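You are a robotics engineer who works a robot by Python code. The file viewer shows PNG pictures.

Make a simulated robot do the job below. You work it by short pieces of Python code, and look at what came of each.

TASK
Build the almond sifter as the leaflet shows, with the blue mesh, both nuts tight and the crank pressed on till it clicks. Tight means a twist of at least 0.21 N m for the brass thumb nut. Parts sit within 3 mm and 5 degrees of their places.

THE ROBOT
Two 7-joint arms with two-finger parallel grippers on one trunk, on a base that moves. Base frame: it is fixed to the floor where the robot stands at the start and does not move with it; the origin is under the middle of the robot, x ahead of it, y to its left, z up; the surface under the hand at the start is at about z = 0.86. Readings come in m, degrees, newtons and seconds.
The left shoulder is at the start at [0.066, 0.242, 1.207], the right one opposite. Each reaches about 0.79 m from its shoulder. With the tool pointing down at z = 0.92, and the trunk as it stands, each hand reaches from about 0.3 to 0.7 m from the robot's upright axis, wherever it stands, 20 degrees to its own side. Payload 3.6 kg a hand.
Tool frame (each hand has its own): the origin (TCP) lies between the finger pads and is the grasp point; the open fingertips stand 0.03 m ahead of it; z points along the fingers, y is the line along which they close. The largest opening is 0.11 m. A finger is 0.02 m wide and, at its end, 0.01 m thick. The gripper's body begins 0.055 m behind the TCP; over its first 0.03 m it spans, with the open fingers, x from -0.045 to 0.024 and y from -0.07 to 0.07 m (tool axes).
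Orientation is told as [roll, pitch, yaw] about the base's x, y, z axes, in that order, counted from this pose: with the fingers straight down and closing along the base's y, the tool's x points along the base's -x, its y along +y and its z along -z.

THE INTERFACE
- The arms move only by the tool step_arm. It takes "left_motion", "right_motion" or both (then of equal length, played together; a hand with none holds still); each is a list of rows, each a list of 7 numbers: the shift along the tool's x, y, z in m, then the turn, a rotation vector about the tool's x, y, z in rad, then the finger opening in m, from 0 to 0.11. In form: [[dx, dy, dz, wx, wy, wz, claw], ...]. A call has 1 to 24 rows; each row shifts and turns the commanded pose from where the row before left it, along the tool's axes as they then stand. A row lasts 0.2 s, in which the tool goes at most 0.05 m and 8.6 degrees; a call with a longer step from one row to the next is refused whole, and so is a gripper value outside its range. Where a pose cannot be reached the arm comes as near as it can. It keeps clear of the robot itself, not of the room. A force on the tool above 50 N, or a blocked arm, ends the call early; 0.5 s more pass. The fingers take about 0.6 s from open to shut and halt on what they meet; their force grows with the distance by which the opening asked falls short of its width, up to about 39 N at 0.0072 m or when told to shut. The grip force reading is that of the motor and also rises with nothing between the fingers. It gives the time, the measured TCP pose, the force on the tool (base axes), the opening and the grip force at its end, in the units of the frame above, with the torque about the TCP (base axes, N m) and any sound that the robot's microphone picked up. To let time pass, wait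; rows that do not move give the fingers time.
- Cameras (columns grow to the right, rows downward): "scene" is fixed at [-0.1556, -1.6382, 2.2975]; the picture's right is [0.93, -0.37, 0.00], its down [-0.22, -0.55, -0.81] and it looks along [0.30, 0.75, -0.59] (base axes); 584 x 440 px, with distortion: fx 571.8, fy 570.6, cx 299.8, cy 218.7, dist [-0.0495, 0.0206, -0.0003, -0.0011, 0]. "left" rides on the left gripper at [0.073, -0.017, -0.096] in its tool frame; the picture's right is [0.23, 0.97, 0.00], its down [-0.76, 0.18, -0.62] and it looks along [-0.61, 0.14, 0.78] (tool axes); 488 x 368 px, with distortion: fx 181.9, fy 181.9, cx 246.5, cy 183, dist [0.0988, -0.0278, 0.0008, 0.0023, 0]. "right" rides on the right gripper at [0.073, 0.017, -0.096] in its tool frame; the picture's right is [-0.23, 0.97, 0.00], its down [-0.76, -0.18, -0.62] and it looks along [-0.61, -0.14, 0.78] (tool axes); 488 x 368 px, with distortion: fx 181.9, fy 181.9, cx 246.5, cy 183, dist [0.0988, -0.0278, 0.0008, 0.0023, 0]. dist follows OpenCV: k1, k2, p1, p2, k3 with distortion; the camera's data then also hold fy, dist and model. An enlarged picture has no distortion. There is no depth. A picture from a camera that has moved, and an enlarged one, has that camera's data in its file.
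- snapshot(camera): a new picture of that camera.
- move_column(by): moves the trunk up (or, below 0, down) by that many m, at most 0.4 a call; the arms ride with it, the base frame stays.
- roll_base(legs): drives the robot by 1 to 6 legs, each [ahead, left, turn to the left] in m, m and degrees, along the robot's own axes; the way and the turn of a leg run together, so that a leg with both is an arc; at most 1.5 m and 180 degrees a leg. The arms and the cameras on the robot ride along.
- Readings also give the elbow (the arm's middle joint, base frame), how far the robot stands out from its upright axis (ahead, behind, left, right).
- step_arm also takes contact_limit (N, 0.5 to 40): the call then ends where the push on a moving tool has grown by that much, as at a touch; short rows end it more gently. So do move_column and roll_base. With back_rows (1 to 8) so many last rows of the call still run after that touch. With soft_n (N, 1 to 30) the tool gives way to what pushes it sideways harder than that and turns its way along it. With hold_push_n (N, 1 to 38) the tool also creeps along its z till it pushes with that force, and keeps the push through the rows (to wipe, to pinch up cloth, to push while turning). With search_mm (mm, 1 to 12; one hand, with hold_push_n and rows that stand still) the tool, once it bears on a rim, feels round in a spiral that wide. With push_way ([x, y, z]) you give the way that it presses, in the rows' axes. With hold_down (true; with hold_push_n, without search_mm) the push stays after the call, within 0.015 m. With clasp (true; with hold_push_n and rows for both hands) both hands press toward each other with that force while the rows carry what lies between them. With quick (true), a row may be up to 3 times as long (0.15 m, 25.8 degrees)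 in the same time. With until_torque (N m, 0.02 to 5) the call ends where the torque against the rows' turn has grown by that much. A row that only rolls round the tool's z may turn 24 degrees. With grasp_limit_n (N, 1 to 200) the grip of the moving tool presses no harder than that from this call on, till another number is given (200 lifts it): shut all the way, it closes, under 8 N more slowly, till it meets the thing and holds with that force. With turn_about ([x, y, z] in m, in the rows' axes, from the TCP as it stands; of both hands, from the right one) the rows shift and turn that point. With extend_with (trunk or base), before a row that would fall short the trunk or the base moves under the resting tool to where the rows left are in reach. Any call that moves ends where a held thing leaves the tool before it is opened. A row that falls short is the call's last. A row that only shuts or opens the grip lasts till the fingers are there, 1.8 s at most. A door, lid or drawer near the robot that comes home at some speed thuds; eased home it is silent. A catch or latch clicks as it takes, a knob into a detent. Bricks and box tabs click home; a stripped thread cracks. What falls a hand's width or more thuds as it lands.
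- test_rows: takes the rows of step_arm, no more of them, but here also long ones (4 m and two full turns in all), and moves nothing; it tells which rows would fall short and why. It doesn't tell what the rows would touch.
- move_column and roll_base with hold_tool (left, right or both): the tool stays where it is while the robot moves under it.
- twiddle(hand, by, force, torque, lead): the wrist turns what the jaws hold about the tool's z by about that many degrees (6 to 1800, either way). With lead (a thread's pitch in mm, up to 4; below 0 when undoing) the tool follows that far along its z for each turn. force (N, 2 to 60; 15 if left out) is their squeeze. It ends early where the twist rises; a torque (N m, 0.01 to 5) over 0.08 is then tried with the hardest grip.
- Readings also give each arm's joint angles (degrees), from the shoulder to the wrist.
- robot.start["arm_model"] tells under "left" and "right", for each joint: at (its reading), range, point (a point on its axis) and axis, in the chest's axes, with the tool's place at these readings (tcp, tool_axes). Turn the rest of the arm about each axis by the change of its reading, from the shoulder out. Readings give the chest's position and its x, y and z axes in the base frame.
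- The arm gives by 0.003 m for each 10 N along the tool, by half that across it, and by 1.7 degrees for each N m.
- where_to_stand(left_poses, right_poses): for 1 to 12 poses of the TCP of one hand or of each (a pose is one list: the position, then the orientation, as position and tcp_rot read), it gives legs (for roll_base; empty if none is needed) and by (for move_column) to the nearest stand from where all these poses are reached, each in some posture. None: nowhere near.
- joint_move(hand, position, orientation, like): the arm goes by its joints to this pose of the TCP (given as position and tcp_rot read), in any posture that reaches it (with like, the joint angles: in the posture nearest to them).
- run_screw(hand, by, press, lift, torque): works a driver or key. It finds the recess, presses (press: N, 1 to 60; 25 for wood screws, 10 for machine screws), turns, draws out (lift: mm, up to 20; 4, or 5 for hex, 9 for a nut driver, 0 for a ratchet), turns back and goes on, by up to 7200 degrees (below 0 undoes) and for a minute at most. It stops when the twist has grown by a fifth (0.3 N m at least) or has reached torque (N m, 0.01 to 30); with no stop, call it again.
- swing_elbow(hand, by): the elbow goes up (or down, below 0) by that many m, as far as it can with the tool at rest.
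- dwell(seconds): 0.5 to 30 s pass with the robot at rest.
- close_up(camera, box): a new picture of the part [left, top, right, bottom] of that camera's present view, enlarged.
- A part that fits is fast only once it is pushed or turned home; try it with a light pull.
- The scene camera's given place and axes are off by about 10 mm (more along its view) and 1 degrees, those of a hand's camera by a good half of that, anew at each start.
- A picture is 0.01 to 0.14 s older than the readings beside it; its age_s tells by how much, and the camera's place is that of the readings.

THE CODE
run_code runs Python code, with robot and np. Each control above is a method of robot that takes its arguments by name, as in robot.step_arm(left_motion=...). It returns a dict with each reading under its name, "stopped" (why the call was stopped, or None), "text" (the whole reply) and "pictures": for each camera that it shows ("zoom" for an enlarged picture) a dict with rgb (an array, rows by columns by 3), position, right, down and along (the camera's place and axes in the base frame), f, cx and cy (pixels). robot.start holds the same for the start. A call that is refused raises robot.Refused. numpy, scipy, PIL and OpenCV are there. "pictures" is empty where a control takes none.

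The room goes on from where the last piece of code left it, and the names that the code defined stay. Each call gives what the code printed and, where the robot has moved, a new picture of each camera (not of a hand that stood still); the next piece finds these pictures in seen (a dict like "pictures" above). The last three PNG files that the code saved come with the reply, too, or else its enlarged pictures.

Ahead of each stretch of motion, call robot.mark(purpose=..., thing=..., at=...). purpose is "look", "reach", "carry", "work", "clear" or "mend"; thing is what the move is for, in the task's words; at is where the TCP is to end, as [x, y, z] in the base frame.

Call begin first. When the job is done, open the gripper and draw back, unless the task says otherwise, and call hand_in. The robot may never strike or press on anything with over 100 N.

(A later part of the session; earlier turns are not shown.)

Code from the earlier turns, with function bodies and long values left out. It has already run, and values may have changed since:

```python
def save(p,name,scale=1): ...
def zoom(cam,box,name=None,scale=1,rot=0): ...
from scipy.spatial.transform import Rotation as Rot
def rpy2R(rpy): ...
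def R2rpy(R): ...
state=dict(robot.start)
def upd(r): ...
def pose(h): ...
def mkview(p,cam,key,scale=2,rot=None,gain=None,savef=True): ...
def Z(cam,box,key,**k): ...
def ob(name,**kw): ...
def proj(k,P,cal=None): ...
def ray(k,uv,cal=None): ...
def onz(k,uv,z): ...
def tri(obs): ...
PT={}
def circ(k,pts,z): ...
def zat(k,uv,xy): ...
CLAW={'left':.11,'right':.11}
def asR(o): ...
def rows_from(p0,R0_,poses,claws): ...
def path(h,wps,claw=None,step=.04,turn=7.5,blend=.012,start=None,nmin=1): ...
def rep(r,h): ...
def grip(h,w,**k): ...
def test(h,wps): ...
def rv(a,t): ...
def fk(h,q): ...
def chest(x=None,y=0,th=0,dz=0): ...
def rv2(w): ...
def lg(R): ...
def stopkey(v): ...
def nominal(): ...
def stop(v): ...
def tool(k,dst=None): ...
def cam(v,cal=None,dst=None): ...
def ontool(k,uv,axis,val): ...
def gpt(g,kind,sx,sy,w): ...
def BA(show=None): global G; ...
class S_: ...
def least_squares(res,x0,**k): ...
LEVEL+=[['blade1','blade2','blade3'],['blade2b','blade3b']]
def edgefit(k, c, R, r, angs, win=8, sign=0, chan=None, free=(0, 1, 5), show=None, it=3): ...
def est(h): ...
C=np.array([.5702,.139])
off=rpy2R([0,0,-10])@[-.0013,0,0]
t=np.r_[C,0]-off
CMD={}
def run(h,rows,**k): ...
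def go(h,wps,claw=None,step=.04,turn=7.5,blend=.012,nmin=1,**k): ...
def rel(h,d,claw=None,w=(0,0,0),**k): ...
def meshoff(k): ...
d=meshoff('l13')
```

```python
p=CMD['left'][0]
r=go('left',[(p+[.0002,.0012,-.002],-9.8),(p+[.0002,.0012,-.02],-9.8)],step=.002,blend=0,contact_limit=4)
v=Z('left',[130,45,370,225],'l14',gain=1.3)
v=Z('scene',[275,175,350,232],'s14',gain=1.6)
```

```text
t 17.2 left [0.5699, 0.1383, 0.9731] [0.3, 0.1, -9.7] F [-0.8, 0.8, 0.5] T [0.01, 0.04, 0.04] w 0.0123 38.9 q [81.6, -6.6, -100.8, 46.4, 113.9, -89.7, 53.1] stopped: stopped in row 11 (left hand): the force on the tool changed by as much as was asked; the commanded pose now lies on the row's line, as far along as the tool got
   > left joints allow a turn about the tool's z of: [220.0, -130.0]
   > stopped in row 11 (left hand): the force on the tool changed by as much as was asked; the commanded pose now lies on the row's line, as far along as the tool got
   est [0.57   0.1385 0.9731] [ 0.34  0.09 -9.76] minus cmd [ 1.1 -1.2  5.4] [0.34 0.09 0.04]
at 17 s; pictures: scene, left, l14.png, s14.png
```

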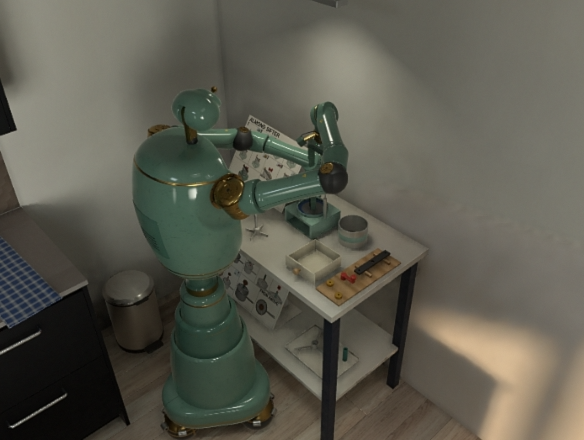

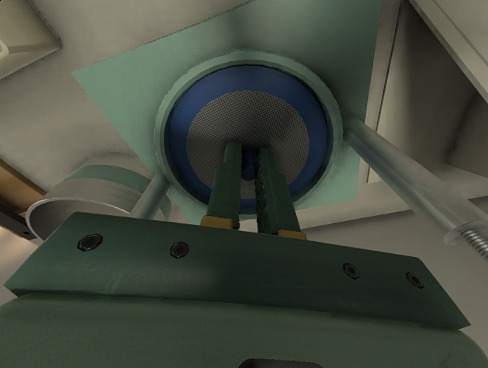

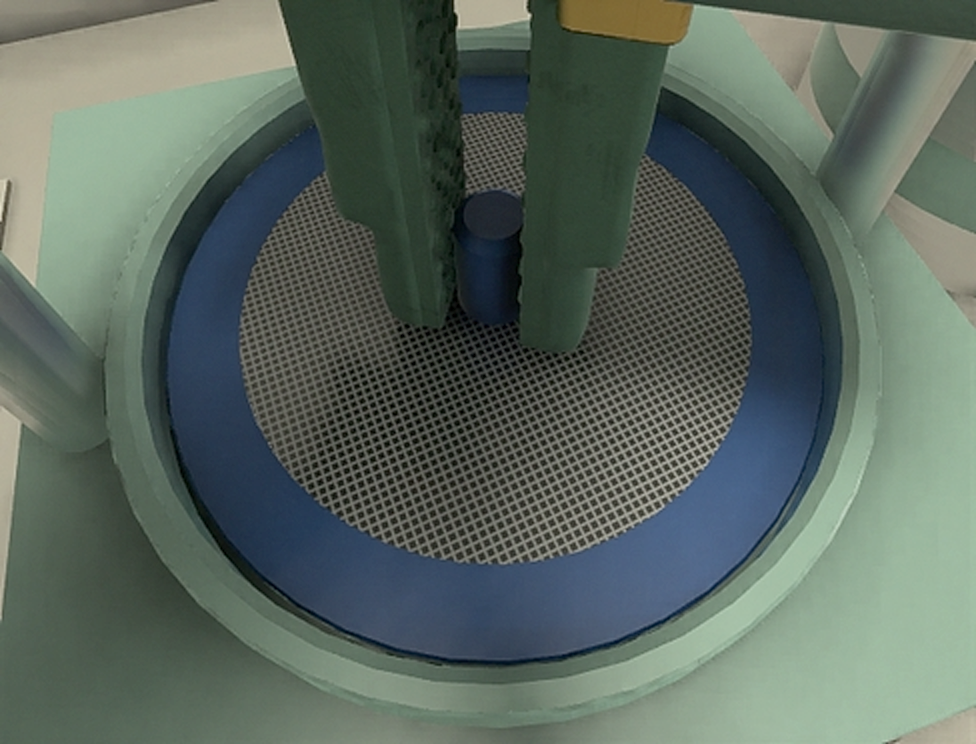

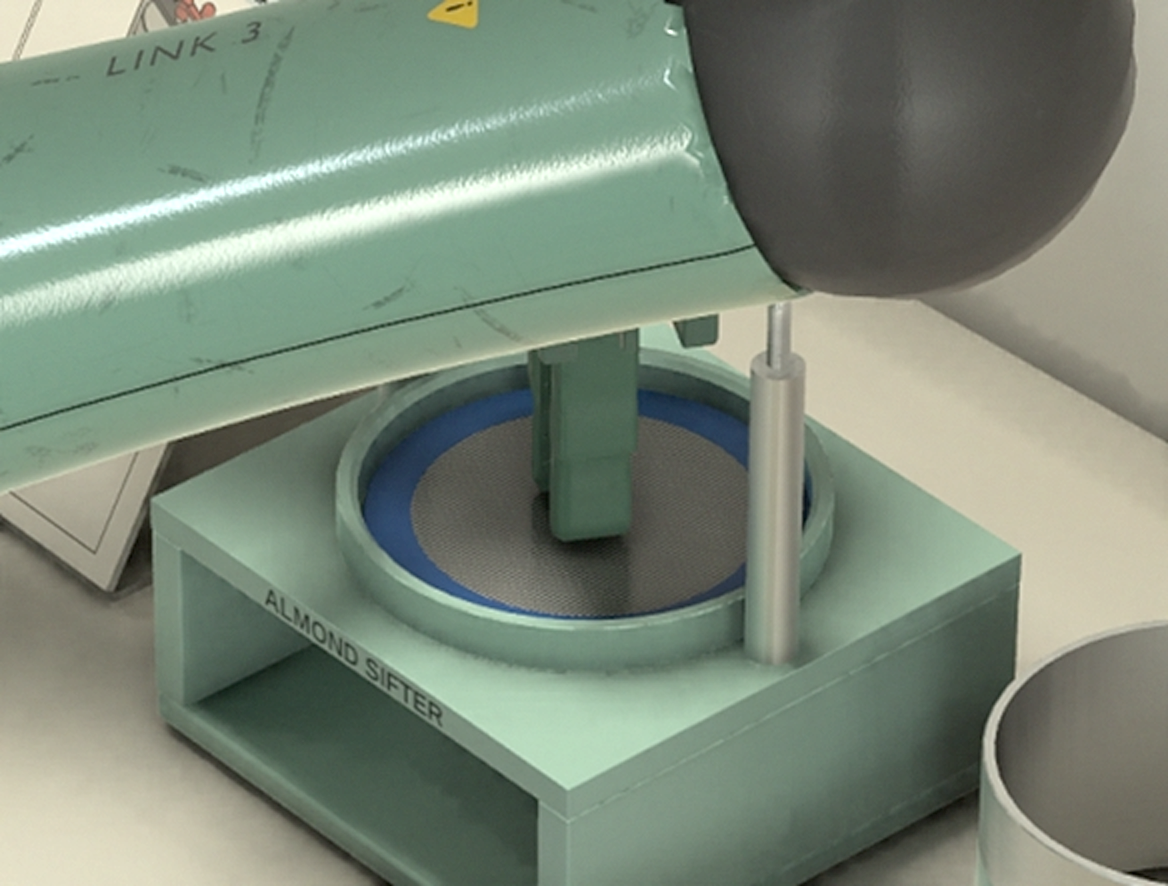

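```python
robot.mark(purpose='clear',thing='blue mesh',at=[.57,.139,1.025])
r=grip('left',.036)
r=rel('left',[0,0,.05],step=.03)
v=Z('left',[100,0,400,225],'l15',gain=1.3)
robot.mark(purpose='reach',thing='rotor',at=[.3312,.1567,.942])
r=go('left',[((.52,.142,1.045),-6),((.36,.155,1.045),11),((.3312,.1567,1.025),13.5)],blend=.02)
v=Z('left',[160,40,340,175],'l16',gain=1.3)
v=Z('scene',[225,185,300,250],'s16',gain=1.6)
```

```text
t 18.0 left [0.5699, 0.1386, 0.973] [0.3, 0.1, -9.7] F [-0.3, 0.9, -0.5] T [0.02, -0.03, -0.03] w 0.0356 0.0 q [81.6, -6.5, -100.7, 46.4, 114.0, -89.8, 53.1] stopped: None
   > left_mean force: [0.04, 0.27, -0.41]
   > right_mean force: [0.05, -0.08, -0.02]
   > left joints allow a turn about the tool's z of: [220.0, -130.0]
   est [0.57   0.1388 0.9731] [ 0.33  0.12 -9.76] minus cmd [ 0.   0.3 -0. ] [-0.01  0.02  0.01]
t 19.0 left [0.571, 0.1395, 1.0239] [0.3, 0.0, -9.7] F [0.4, 0.2, 0.1] T [0.02, 0.0, -0.04] w 0.0356 0.0 q [86.7, -4.3, -98.6, 52.1, 118.1, -95.3, 57.9] stopped: None
   > left joints allow a turn about the tool's z of: [230.0, -130.0]
   est [0.5709 0.1397 1.0236] [ 0.28  0.   -9.72] minus cmd [0.9 1.1 0.5] [-0.06 -0.1   0.04]
t 20.9 left [0.3308, 0.1567, 1.0244] [-0.3, -0.3, 13.5] F [-0.9, -0.4, 0.3] T [0.02, 0.0, 0.04] w 0.0356 0.1 q [97.8, 21.1, -113.1, 124.7, 104.1, -82.7, 123.6] stopped: None
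   > left joints allow a turn about the tool's z of: [320.0, -50.0]
   est [0.3313 0.1569 1.0247] [-0.28 -0.27 13.49] minus cmd [ 0.1  0.2 -0.3] [-0.28 -0.27 -0.01]
at 21 s; pictures: scene, left, l15.png, l16.png, s16.png
```

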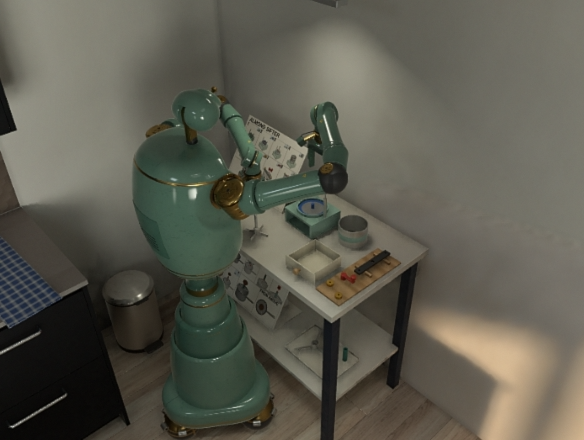

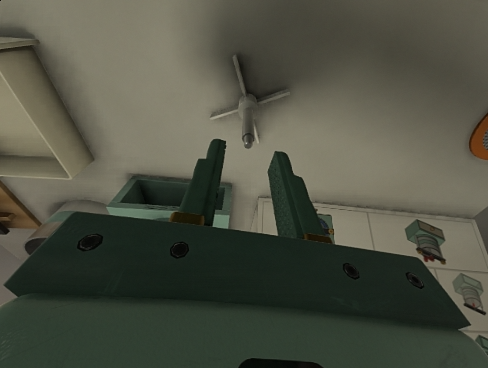

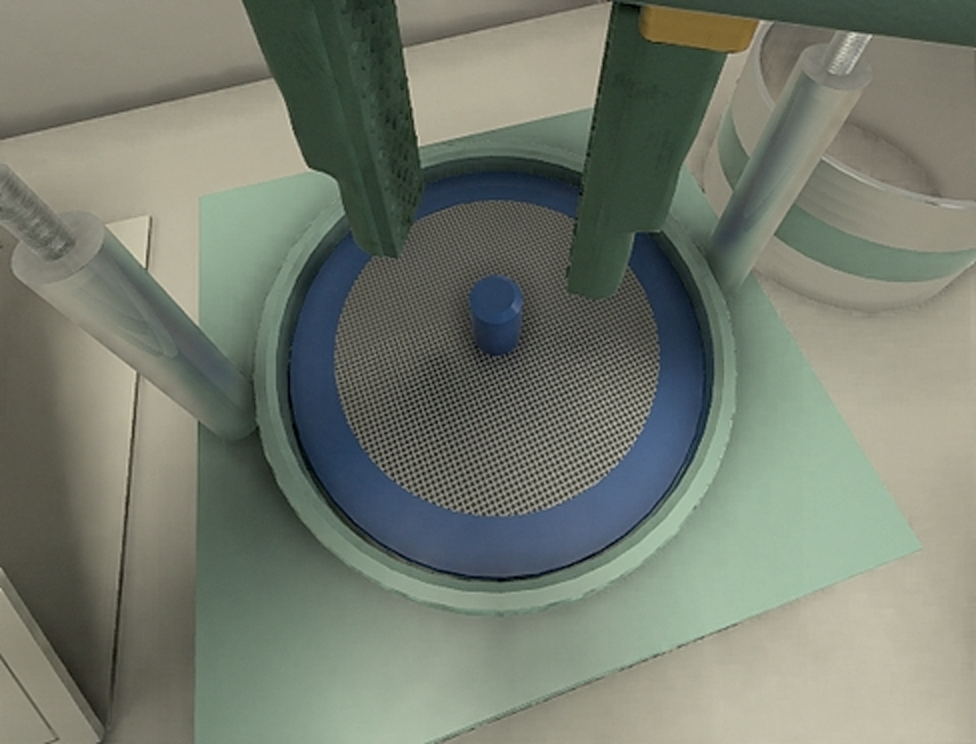

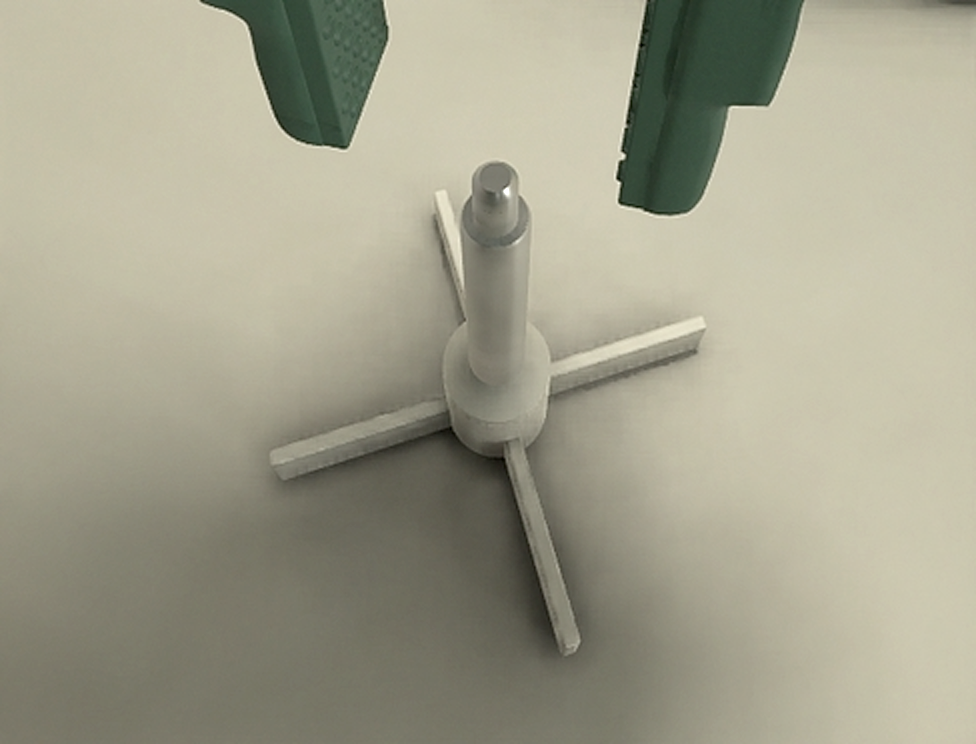

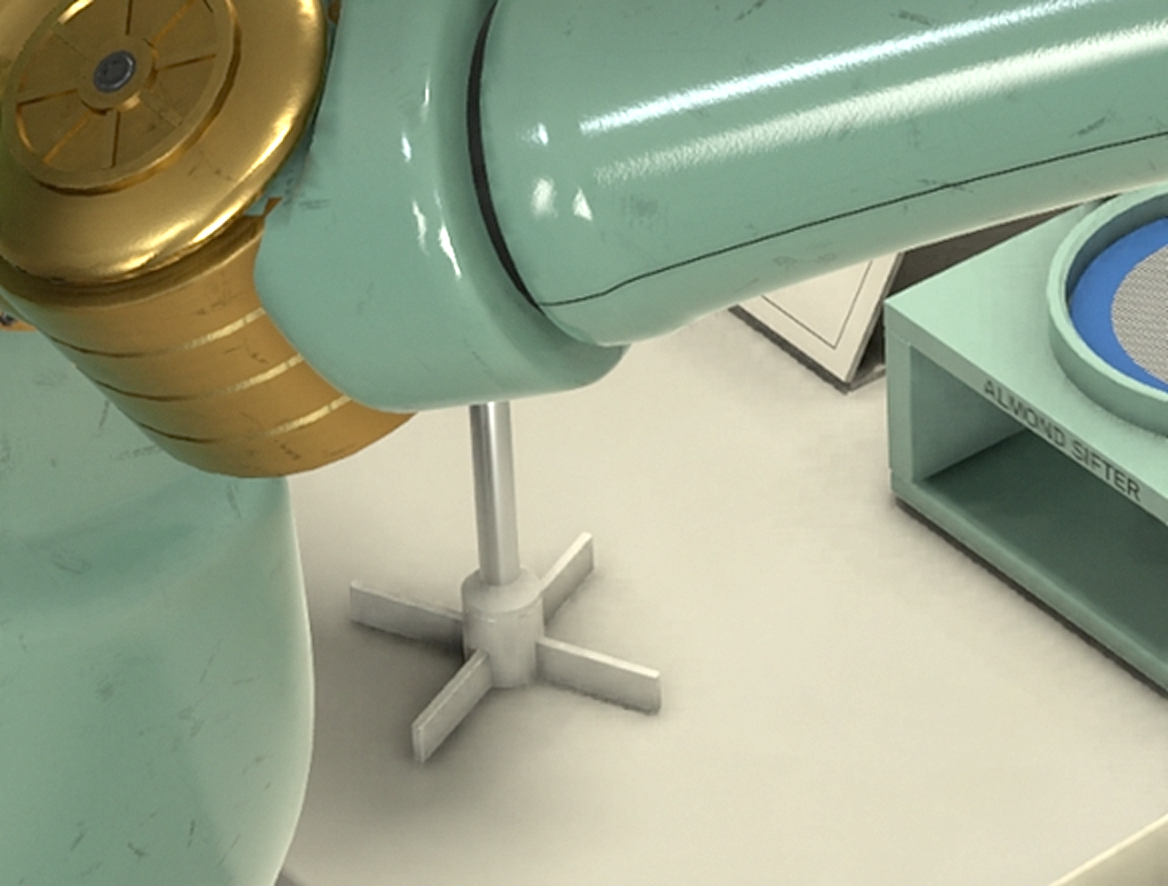

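```python
ob('rtop',l16=(495,178),s3=(612,441)); ob('blade1',l16=(440,191)); ob('blade2',l16=(271,459)); ob('blade3',l16=(572,645)); ob('blade4',l16=(703,322),s9=(293,700)); LEVEL.append(['blade1','blade4'])
ob('hBL',l15=(200,197),l13=(73,150)); ob('hFR',l15=(921,548)); ob('pLs',l15=(59,247)); ob('pRs',l15=(837,67))
BA(show=['rtop','blade1','blade2','blade3','blade4','pLs','pRs','hBL','hFR'])
rc=np.mean([PT['blade%d'%i] for i in(1,2,3,4)],0); print(rc)
print('pin',onz('l15',(495,295),.965),edgefit('l15',np.r_[C,.940],np.eye(3),.0468,list(range(60,290,3)),win=8,sign=1,chan=[-1,0,1],free=(0,1,2)))
t=(rc[:2]+PT['rtop'][:2])/2
assert np.linalg.norm(t-[.3312,.1567])<.003
r=go('left',[((*t,.942),13.5)],claw=.028,step=.025)
r=grip('left',0.0)
v=Z('left',[160,40,340,175],'l17',gain=1.3)
```

```text
scene [-2.9 -4.5  0.5] [-0.1  -0.71 -0.04] sd [2.7 3.  2.4] [0.07 0.07 0.05]
left [1.2 1.4 3.9] [0.78 0.15 0.56] sd [0.2 0.7 1. ] [0.08 0.07 0.06]
right [-2.3 -1.1  7.3] [ 0.19 -0.44 -0.44] sd [0.2 0.7 1. ] [0.08 0.07 0.06]
G [ 0.0094  0.0009  0.0294  0.0232  0.0252  0.0459 -0.0647] cost 145.26779757362755 254
tool res [0.7, 2.0, 0.4, 0.2, 1.7, 1.5, 1.1, 1.3, 1.9, 1.8, 1.8, 1.9, 0.8, 0.5, 0.8, 2.0, 1.4, 1.1, 0.7, 1.4, 0.5, 1.8, 0.9, 1.4, 0.7, 0.7, 0.8, 1.1, 1.4]
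l11 [0.1 0.3 0. ] [ 0.03 -0.05  0.04]
l13 [ 0.1 -0.3 -0.1] [-0.03  0.   -0.03]
l15 [-0.1 -0.1 -0.2] [-0.    0.02 -0.04]
l16 [ 0.  -0.1  0.1] [-0.02 -0.   -0.02]
l9 [-0.2 -0.1 -0. ] [-0.02  0.02 -0.02]
r3 [0.2 0.1 0.1] [ 0.15  0.01 -0.  ]
pRs [0.5943 0.0696 1.0264] [0.4 0.3 1.2] {'s2': 0.9, 'r2': 1.5, 'l2': 2.2, 'l5': 0.5, 'l6': 0.3, 's9': 1.1, 'l15': 0.9}
hFR [0.5231 0.0333 0.9357] [0.4 0.3 1.2] {'r2': 3.6, 'l2': 0.4, 's9': 1.4, 'r5': 1.6, 'l5': 1.3, 'l6': 0.9, 'l11': 1.0, 'l15': 0.6}
blade1 [0.3696 0.1923 0.8747] [0.5 0.5 1.3] {'s3': 0.9, 'l3': 3.3, 's9': 0.7, 'l16': 1.2}
hBL [0.6176 0.2454 0.9358] [0.6 0.5 1.3] {'l2': 0.8, 'r5': 1.0, 'l5': 0.6, 'l15': 0.5, 'l13': 1.1}
pLs [0.546  0.2089 1.0264] [0.4 0.3 1.2] {'l2': 1.0, 'r5': 0.6, 'l5': 0.8, 'l11': 1.3, 'l15': 0.3}
blade2 [0.2955 0.1953 0.8748] [0.4 0.4 1.3] {'l9': 0.9, 's9': 1.3, 's3': 1.1, 'l16': 0.3}
blade3 [0.2932 0.1215 0.8747] [0.4 0.4 1.3] {'l9': 0.8, 's9': 1.1, 'l16': 1.2}
rtop [0.3312 0.1568 0.977 ] [0.5 0.5 1.4] {'l16': 0.2, 's3': 0.4}
blade4 [0.3674 0.119  0.8747] [0.6 0.5 1.3] {'l16': 1.4, 's9': 2.1}
[0.3314 0.157  0.8747]
pin [0.5707 0.139  0.965 ] (array([0.571 , 0.1389, 0.9406]), np.float64(0.0468), array([0., 0.]), 0.23)
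t 22.4 left [0.3338, 0.1576, 0.9416] [-0.2, 0.0, 13.7] F [-1.1, 0.9, 0.2] T [0.01, 0.03, 0.01] w 0.0282 0.0 q [86.3, 19.3, -118.0, 116.7, 91.1, -78.5, 121.2] stopped: None
   > left joints allow a turn about the tool's z of: [290.0, -50.0]
   est [0.3338 0.1577 0.9418] [-0.23  0.02 13.64] minus cmd [ 2.5  0.8 -0.2] [-0.23  0.02  0.14]
t 22.9 left [0.3341, 0.1577, 0.9411] [-0.2, 0.1, 13.7] F [0.5, 0.1, -0.3] T [-0.03, 0.02, -0.02] w 0.0112 38.8 q [86.3, 19.3, -118.0, 116.6, 91.1, -78.5, 121.1] stopped: None
   > left_mean force: [-0.3, -0.22, 0.07]
   > right_mean force: [-0.01, -0.06, -0.11]
   > left joints allow a turn about the tool's z of: [290.0, -50.0]
   est [0.3341 0.1578 0.9413] [-0.23  0.09 13.64] minus cmd [ 2.2  0.7 -0.7] [-0.17  0.08  0.11]
at 23 s; pictures: scene, left, l17.png
```

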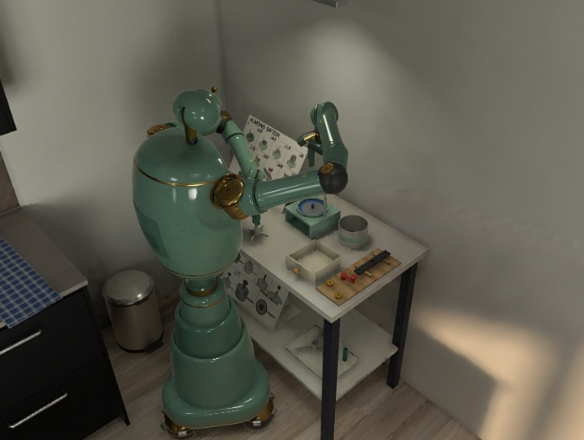

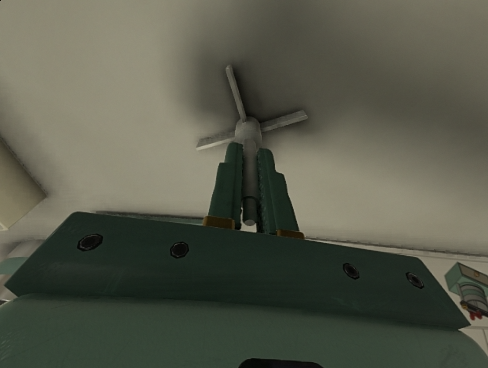

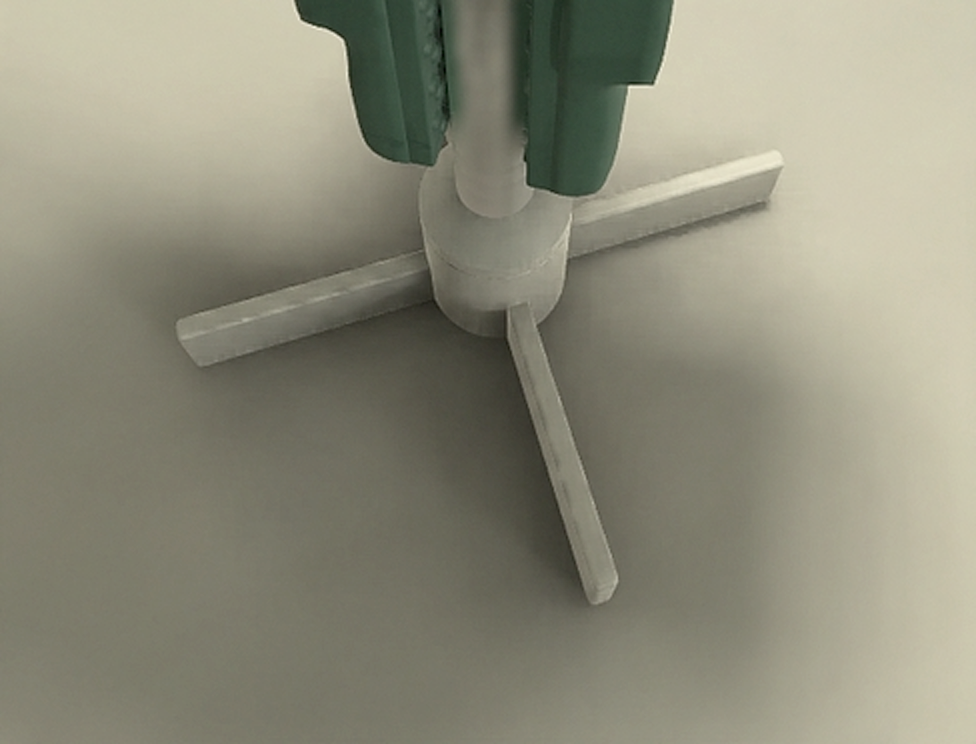

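```python
tp,tR=tool('l17'); zb=tp[2]-.8747
b=[ontool('l17',uv,2,zb) for uv in[(177,329),(780,157),(606,588)]]; ro=(b[0]+b[1])/2; print(b,ro,np.degrees(np.arctan2(*(b[0]-b[1])[1::-1])))
PIN=np.array([.5709,.139]); t=np.r_[PIN,0]-rpy2R([0,0,-10])@[ro[0],ro[1],0]
robot.mark(purpose='carry',thing='rotor',at=[t[0],t[1],1.022])
r=go('left',[((.335,.155,1.0),11),((.40,.135,1.075),2),((.49,.118,1.078),-8),(t+[0,0,1.075],-10),(t+[0,0,1.053],-10)],step=.03,blend=.012)
v=Z('left',[160,30,340,165],'l18',gain=1.3)
v=Z('left',[200,160,300,235],'l18b',gain=1.3)
v=Z('scene',[275,175,350,232],'s18',gain=1.6)
```

```text
[array([0.0272, 0.0458, 0.0666]), array([-0.0241, -0.0454,  0.0666]), array([ 0.0473, -0.0256,  0.0666])] [0.0015 0.0002 0.0666] 60.63454717658798
t 26.6 left [0.5703, 0.1414, 1.0529] [0.1, 0.0, -10.0] F [-0.3, -0.7, 0.6] T [0.02, 0.0, -0.01] w 0.0111 39.0 q [90.6, -2.8, -99.3, 55.3, 122.4, -97.0, 59.4] stopped: None
   > left joints allow a turn about the tool's z of: [240.0, -130.0]
   est [0.57   0.1412 1.0525] [ -0.     0.04 -10.06] minus cmd [-2.3  2.7 -0.5] [-0.    0.04 -0.06]
at 27 s; pictures: scene, left, l18.png, l18b.png, s18.png
```

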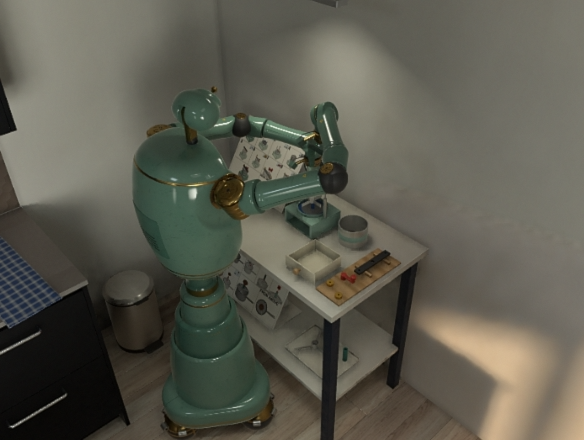

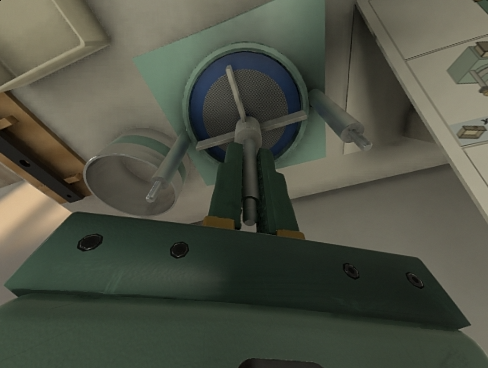

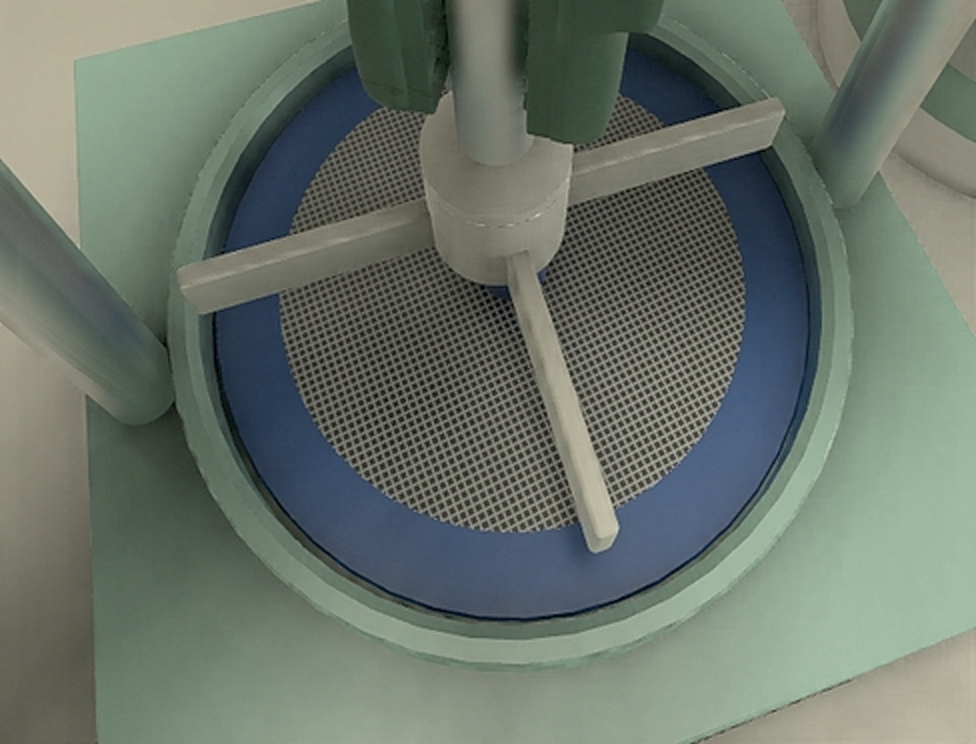

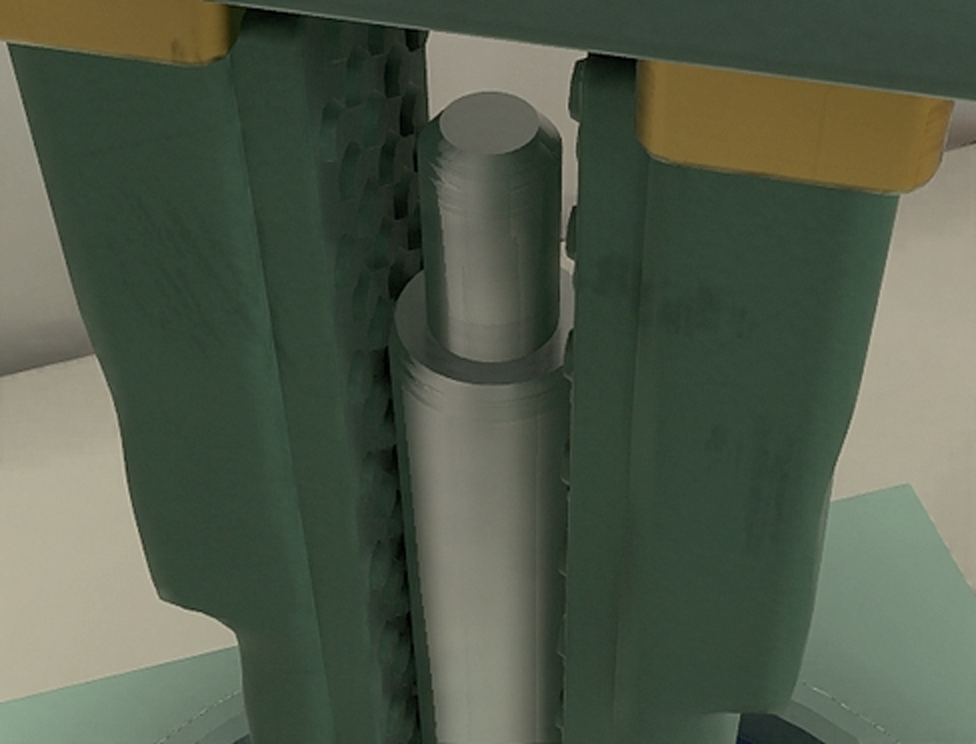

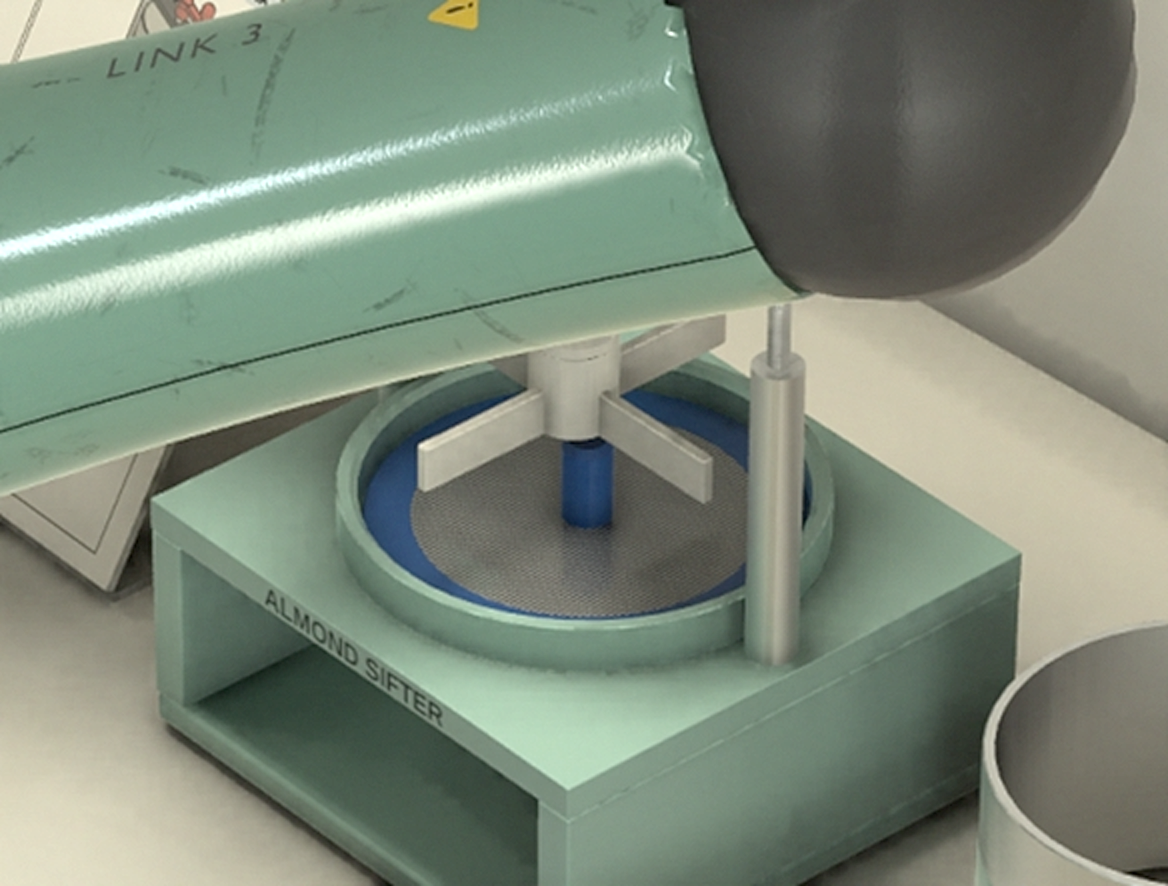

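```python
def rotoff(k):
    tp,tR=tool(k); h=tp+tR@[ro[0],ro[1],.081]
    m=edgefit(k,np.r_[PIN,.9405],np.eye(3),.0468,list(range(50,95,3))+list(range(115,190,3))+list(range(205,275,3)),win=9,sign=1,chan=[-1,0,1],free=(0,1,2)); print(h,m,(m[0]-h)*1000); return m[0]-h
print(ontool('l18b',(490,123),2,-.0357))
d=rotoff('l18')
r=rel('left',[d[0]*.8,d[1]*.85,-.002],nmin=3)
v=Z('left',[160,30,340,165],'l19',gain=1.3); d=rotoff('l19')
v=Z('scene',[275,175,350,232],'s19',gain=1.6)
```

```text
[ 0.0025 -0.0004 -0.0357]
[0.5685 0.1417 0.9715] (array([0.572 , 0.1391, 0.9411]), np.float64(0.0468), array([0., 0.]), 0.23) [  3.4824  -2.6205 -30.4765]
t 27.5 left [0.5731, 0.1376, 1.0508] [0.1, 0.0, -10.0] F [-0.1, 0.2, -0.4] T [0.01, -0.01, 0.0] w 0.0111 38.7 q [90.3, -4.1, -99.2, 53.1, 122.5, -97.2, 58.7] stopped: None
   > left joints allow a turn about the tool's z of: [240.0, -130.0]
   est [0.5731 0.1375 1.0507] [  0.02   0.03 -10.02] minus cmd [-1.5  0.5 -0.2] [ 0.02  0.02 -0.  ]
[0.5716 0.138  0.9697] (array([0.572 , 0.1391, 0.9403]), np.float64(0.0468), array([0., 0.]), 0.24) [  0.3559   1.0975 -29.4033]
at 28 s; pictures: scene, left, l19.png, s19.png
```

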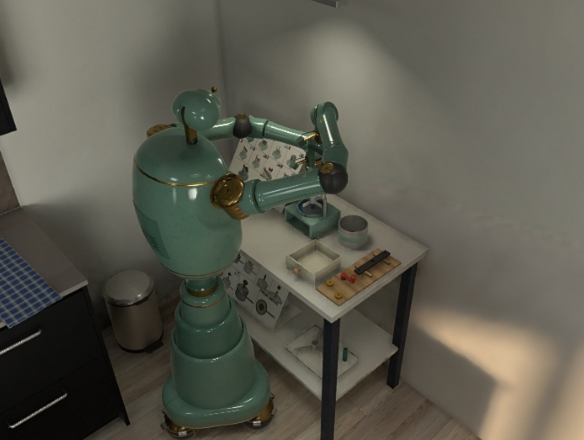

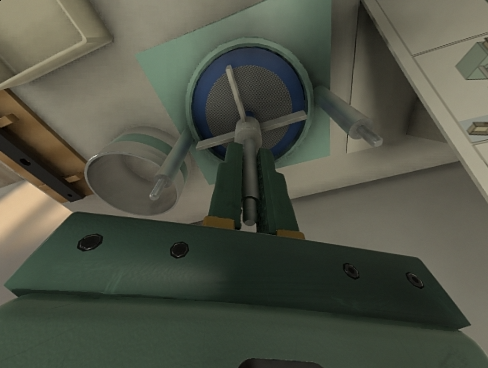

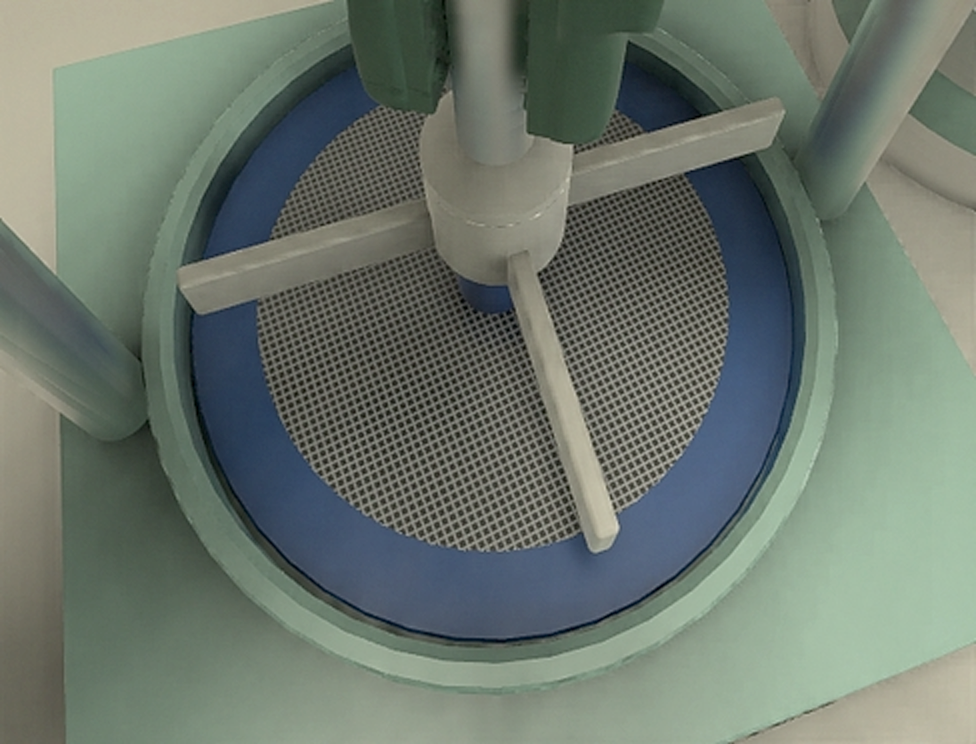

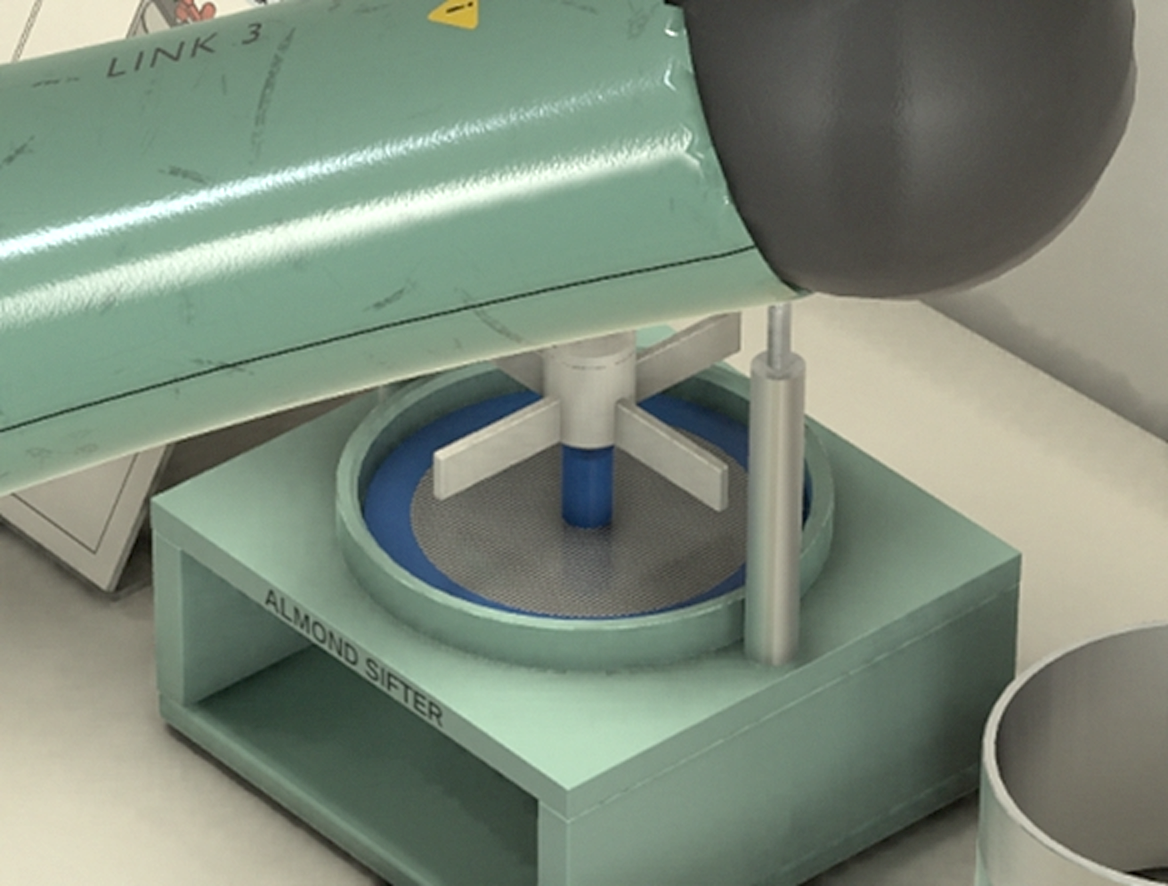

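```python
p=CMD['left'][0]
r=go('left',[(p+[-.0002,.0008,-.002],None),(p+[-.0005,.0008,-.033],None)],step=.002,blend=0,contact_limit=4)
v=Z('left',[160,30,340,165],'l20',gain=1.3); d=rotoff('l20')
v=Z('scene',[275,175,350,232],'s20',gain=1.6)
```

```text
t 31.5 left [0.5716, 0.1379, 1.0228] [0.1, 0.0, -10.0] F [0.2, 0.7, -1.2] T [-0.01, 0.03, 0.02] w 0.0111 39.0 q [87.0, -4.7, -99.7, 51.4, 119.0, -94.4, 56.7] stopped: stopped in row 17 (left hand): the force on the tool changed by as much as was asked; the commanded pose now lies on the row's line, as far along as the tool got
   > left joints allow a turn about the tool's z of: [230.0, -130.0]
   > stopped in row 17 (left hand): the force on the tool changed by as much as was asked; the commanded pose now lies on the row's line, as far along as the tool got
   est [0.5719 0.1379 1.0222] [ -0.01   0.02 -10.03] minus cmd [-1.8  0.   4.4] [-0.01  0.01 -0.01]
[0.5704 0.1384 0.9412] (array([0.5708, 0.1382, 0.9414]), np.float64(0.0468), array([0., 0.]), 0.25) [ 0.4363 -0.2027  0.2417]
at 32 s; pictures: scene, left, l20.png, s20.png
```

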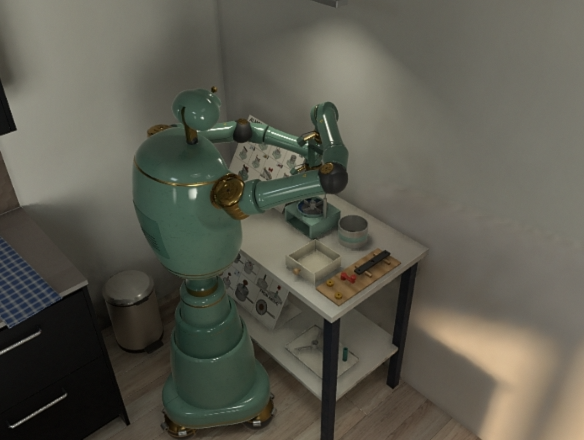

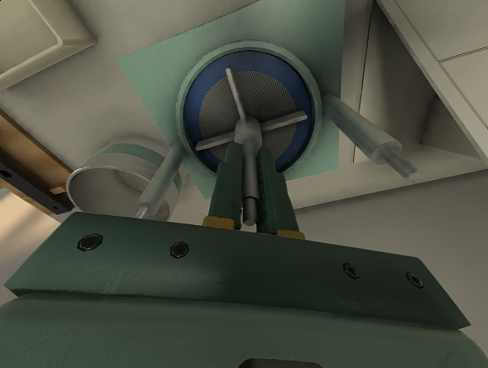

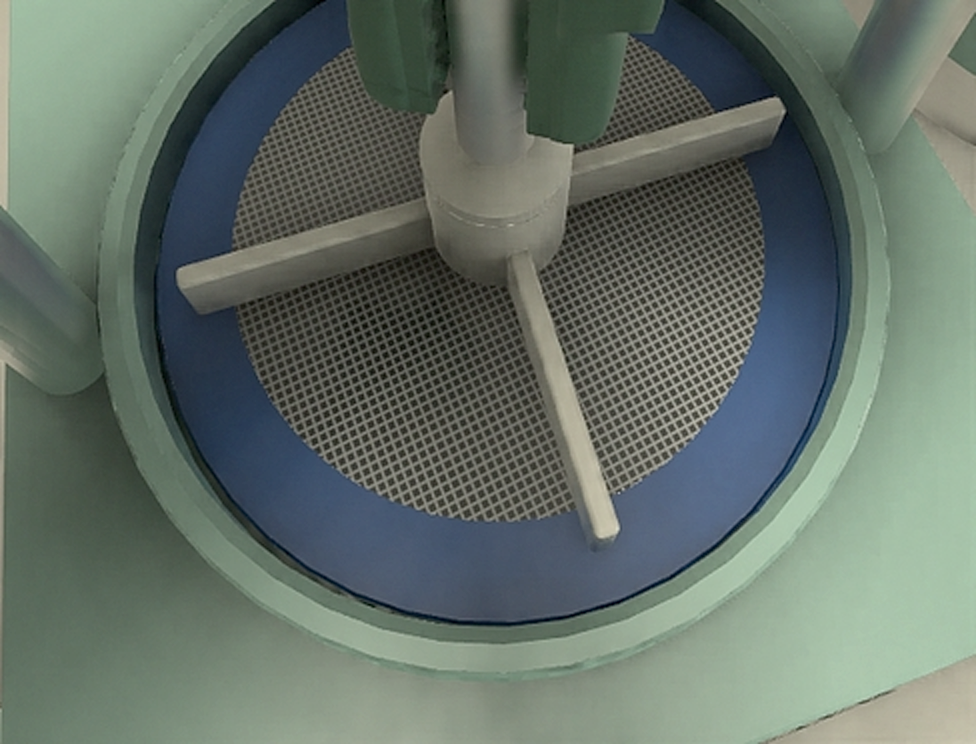

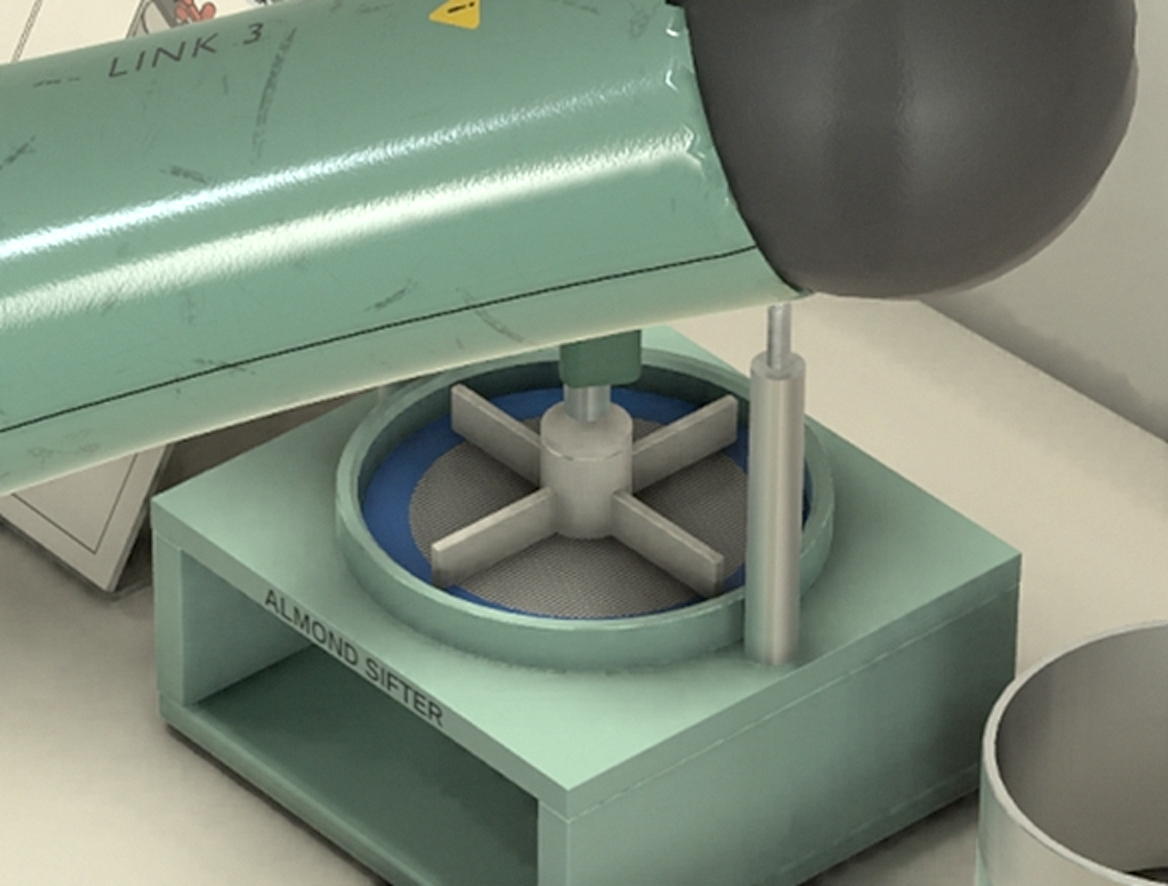

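```python
for k in('s11','s2','l6','r4'):
    for z in(.94,.942):
        print(k,z,edgefit(k,np.array([.6795,-.019,z]),np.eye(3),.0565,range(0,360,4),win=8,sign=1,chan=[1,1,1]),edgefit(k,np.array([.6795,-.019,z]),np.eye(3),.0595,range(0,360,4),win=8,sign=-1,chan=[1,1,1]))
PARK=((.37,.29,1.075),(0,-38,-42))
print(rpy2R(PARK[1]))
test('left',[((.5,.15,1.07),-10),PARK])
test('right',[((.654,-.071,1.0),-26),((.654,-.071,.94),-26),((.654,-.071,1.16),-26),((.545,.087,1.16),-26),((.545,.087,1.02),-26),((.545,.087,1.10),-26),((.678,-.2,1.0),21),((.678,-.2,.905),21),((.678,-.2,1.1),21),((.57,.139,1.11),-71),((.57,.139,1.05),-71)])
```

```text
s11 0.94 (array([ 0.6805, -0.0179,  0.94  ]), np.float64(0.05655), array([0., 0.]), 0.22) (array([ 0.6799, -0.0182,  0.94  ]), np.float64(0.05915), array([0., 0.]), 0.68)
s11 0.942 (array([ 0.6793, -0.0203,  0.942 ]), np.float64(0.05646), array([0., 0.]), 0.2) (array([ 0.6787, -0.0206,  0.942 ]), np.float64(0.05906), array([0., 0.]), 0.65)
s2 0.94 (array([ 0.6806, -0.0179,  0.94  ]), np.float64(0.05654), array([0., 0.]), 0.24) (array([ 0.6799, -0.0183,  0.94  ]), np.float64(0.05906), array([0., 0.]), 0.71)
s2 0.942 (array([ 0.6794, -0.0202,  0.942 ]), np.float64(0.05646), array([0., 0.]), 0.23) (array([ 0.6804, -0.019 ,  0.942 ]), np.float64(0.06034), array([0., 0.]), 1.22)
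l6 0.94 (array([ 0.6803, -0.0185,  0.94  ]), np.float64(0.05655), array([0., 0.]), 0.24) (array([ 0.6792, -0.0185,  0.94  ]), np.float64(0.05892), array([0., 0.]), 0.48)
l6 0.942 (array([ 0.6792, -0.0176,  0.942 ]), np.float64(0.05631), array([0., 0.]), 0.24) (array([ 0.6805, -0.0178,  0.942 ]), np.float64(0.05983), array([0., 0.]), 0.8)
r4 0.94 (array([ 0.6807, -0.0186,  0.94  ]), np.float64(0.05636), array([0., 0.]), 0.01) (array([ 0.6832, -0.0187,  0.94  ]), np.float64(0.06169), array([0., 0.]), 1.68)
r4 0.942 (array([ 0.6796, -0.019 ,  0.942 ]), np.float64(0.05611), array([0., 0.]), 0.02) (array([ 0.6815, -0.0191,  0.942 ]), np.float64(0.06082), array([0., 0.]), 1.21)
[[-0.5856  0.6691  0.4575]
 [ 0.5273  0.7431 -0.412 ]
 [-0.6157  0.     -0.788 ]]
every row is in reach
right hand would fall short: row 4, 5, 6, 7, 8, 9, 10, 11 (row 4: the arm would meet the other arm; short by 0.066 m and 0.0 degrees; the last pose is in reach with the trunk moved by -0.2 m; with extend_with the robot looks for a place from which the rows are in reach)
at 32 s; pictures: scene
```

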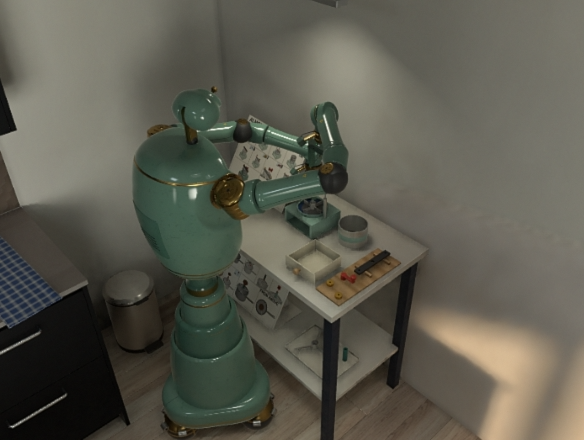

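```python
robot.mark(purpose='clear',thing='rotor',at=list(PARK[0]))
r=grip('left',.04)
rows=path('left',[((.56,.14,1.10),-10),((.50,.165,1.11),(0,-8,-16)),PARK],claw=.11,step=.035,start=CMD['left'])
for w in rows[:2]: w[6]=.04
r=run('left',rows)
v=Z('left',[160,90,340,225],'l21',gain=1.3)
test('right',[((.654,-.071,1.0),-26),((.654,-.071,.94),-26),((.654,-.071,1.16),-26),((.545,.087,1.16),-26),((.545,.087,1.02),-26),((.545,.087,1.10),-26),((.678,-.2,1.0),21),((.678,-.2,.905),21),((.678,-.2,1.1),21),((.57,.139,1.11),-71),((.57,.139,1.05),-71)])
```

```text
t 32.1 left [0.5733, 0.1374, 1.0205] [0.1, 0.0, -9.9] F [-0.3, 0.3, -0.5] T [0.03, -0.02, 0.01] w 0.0402 0.0 q [86.9, -5.0, -99.6, 50.8, 119.0, -94.5, 56.5] stopped: None
   > left_mean force: [0.05, 0.16, -0.11]
   > right_mean force: [0.05, 0.28, 0.08]
   > left joints allow a turn about the tool's z of: [230.0, -130.0]
   est [0.5731 0.1374 1.0201] [ 0.03  0.1  -9.98] minus cmd [ 1.2 -0.5 -2.1] [0.04 0.08 0.05]
t 34.9 left [0.3711, 0.2893, 1.0733] [0.5, -37.9, -42.5] F [0.4, 0.2, -0.9] T [-0.01, 0.03, 0.0] w 0.1098 0.0 q [74.2, 68.5, -86.7, 132.2, 85.2, -53.6, 19.8] stopped: None
   > left joints allow a turn about the tool's z of: [190.0, -150.0]
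   est [0.371  0.2895 1.0732] [  0.44 -37.95 -42.49] minus cmd [ 1.  -0.5 -1.8] [ 0.44  0.05 -0.49]
right hand would fall short: row 7, 8, 9 (row 7: joint 7 at its end (1 is at the shoulder); short by 0.03 m and 4.0 degrees; another posture of the arm reaches the last pose; with extend_with the robot looks for a place from which the rows are in reach)
at 35 s; pictures: scene, left, l21.png
```

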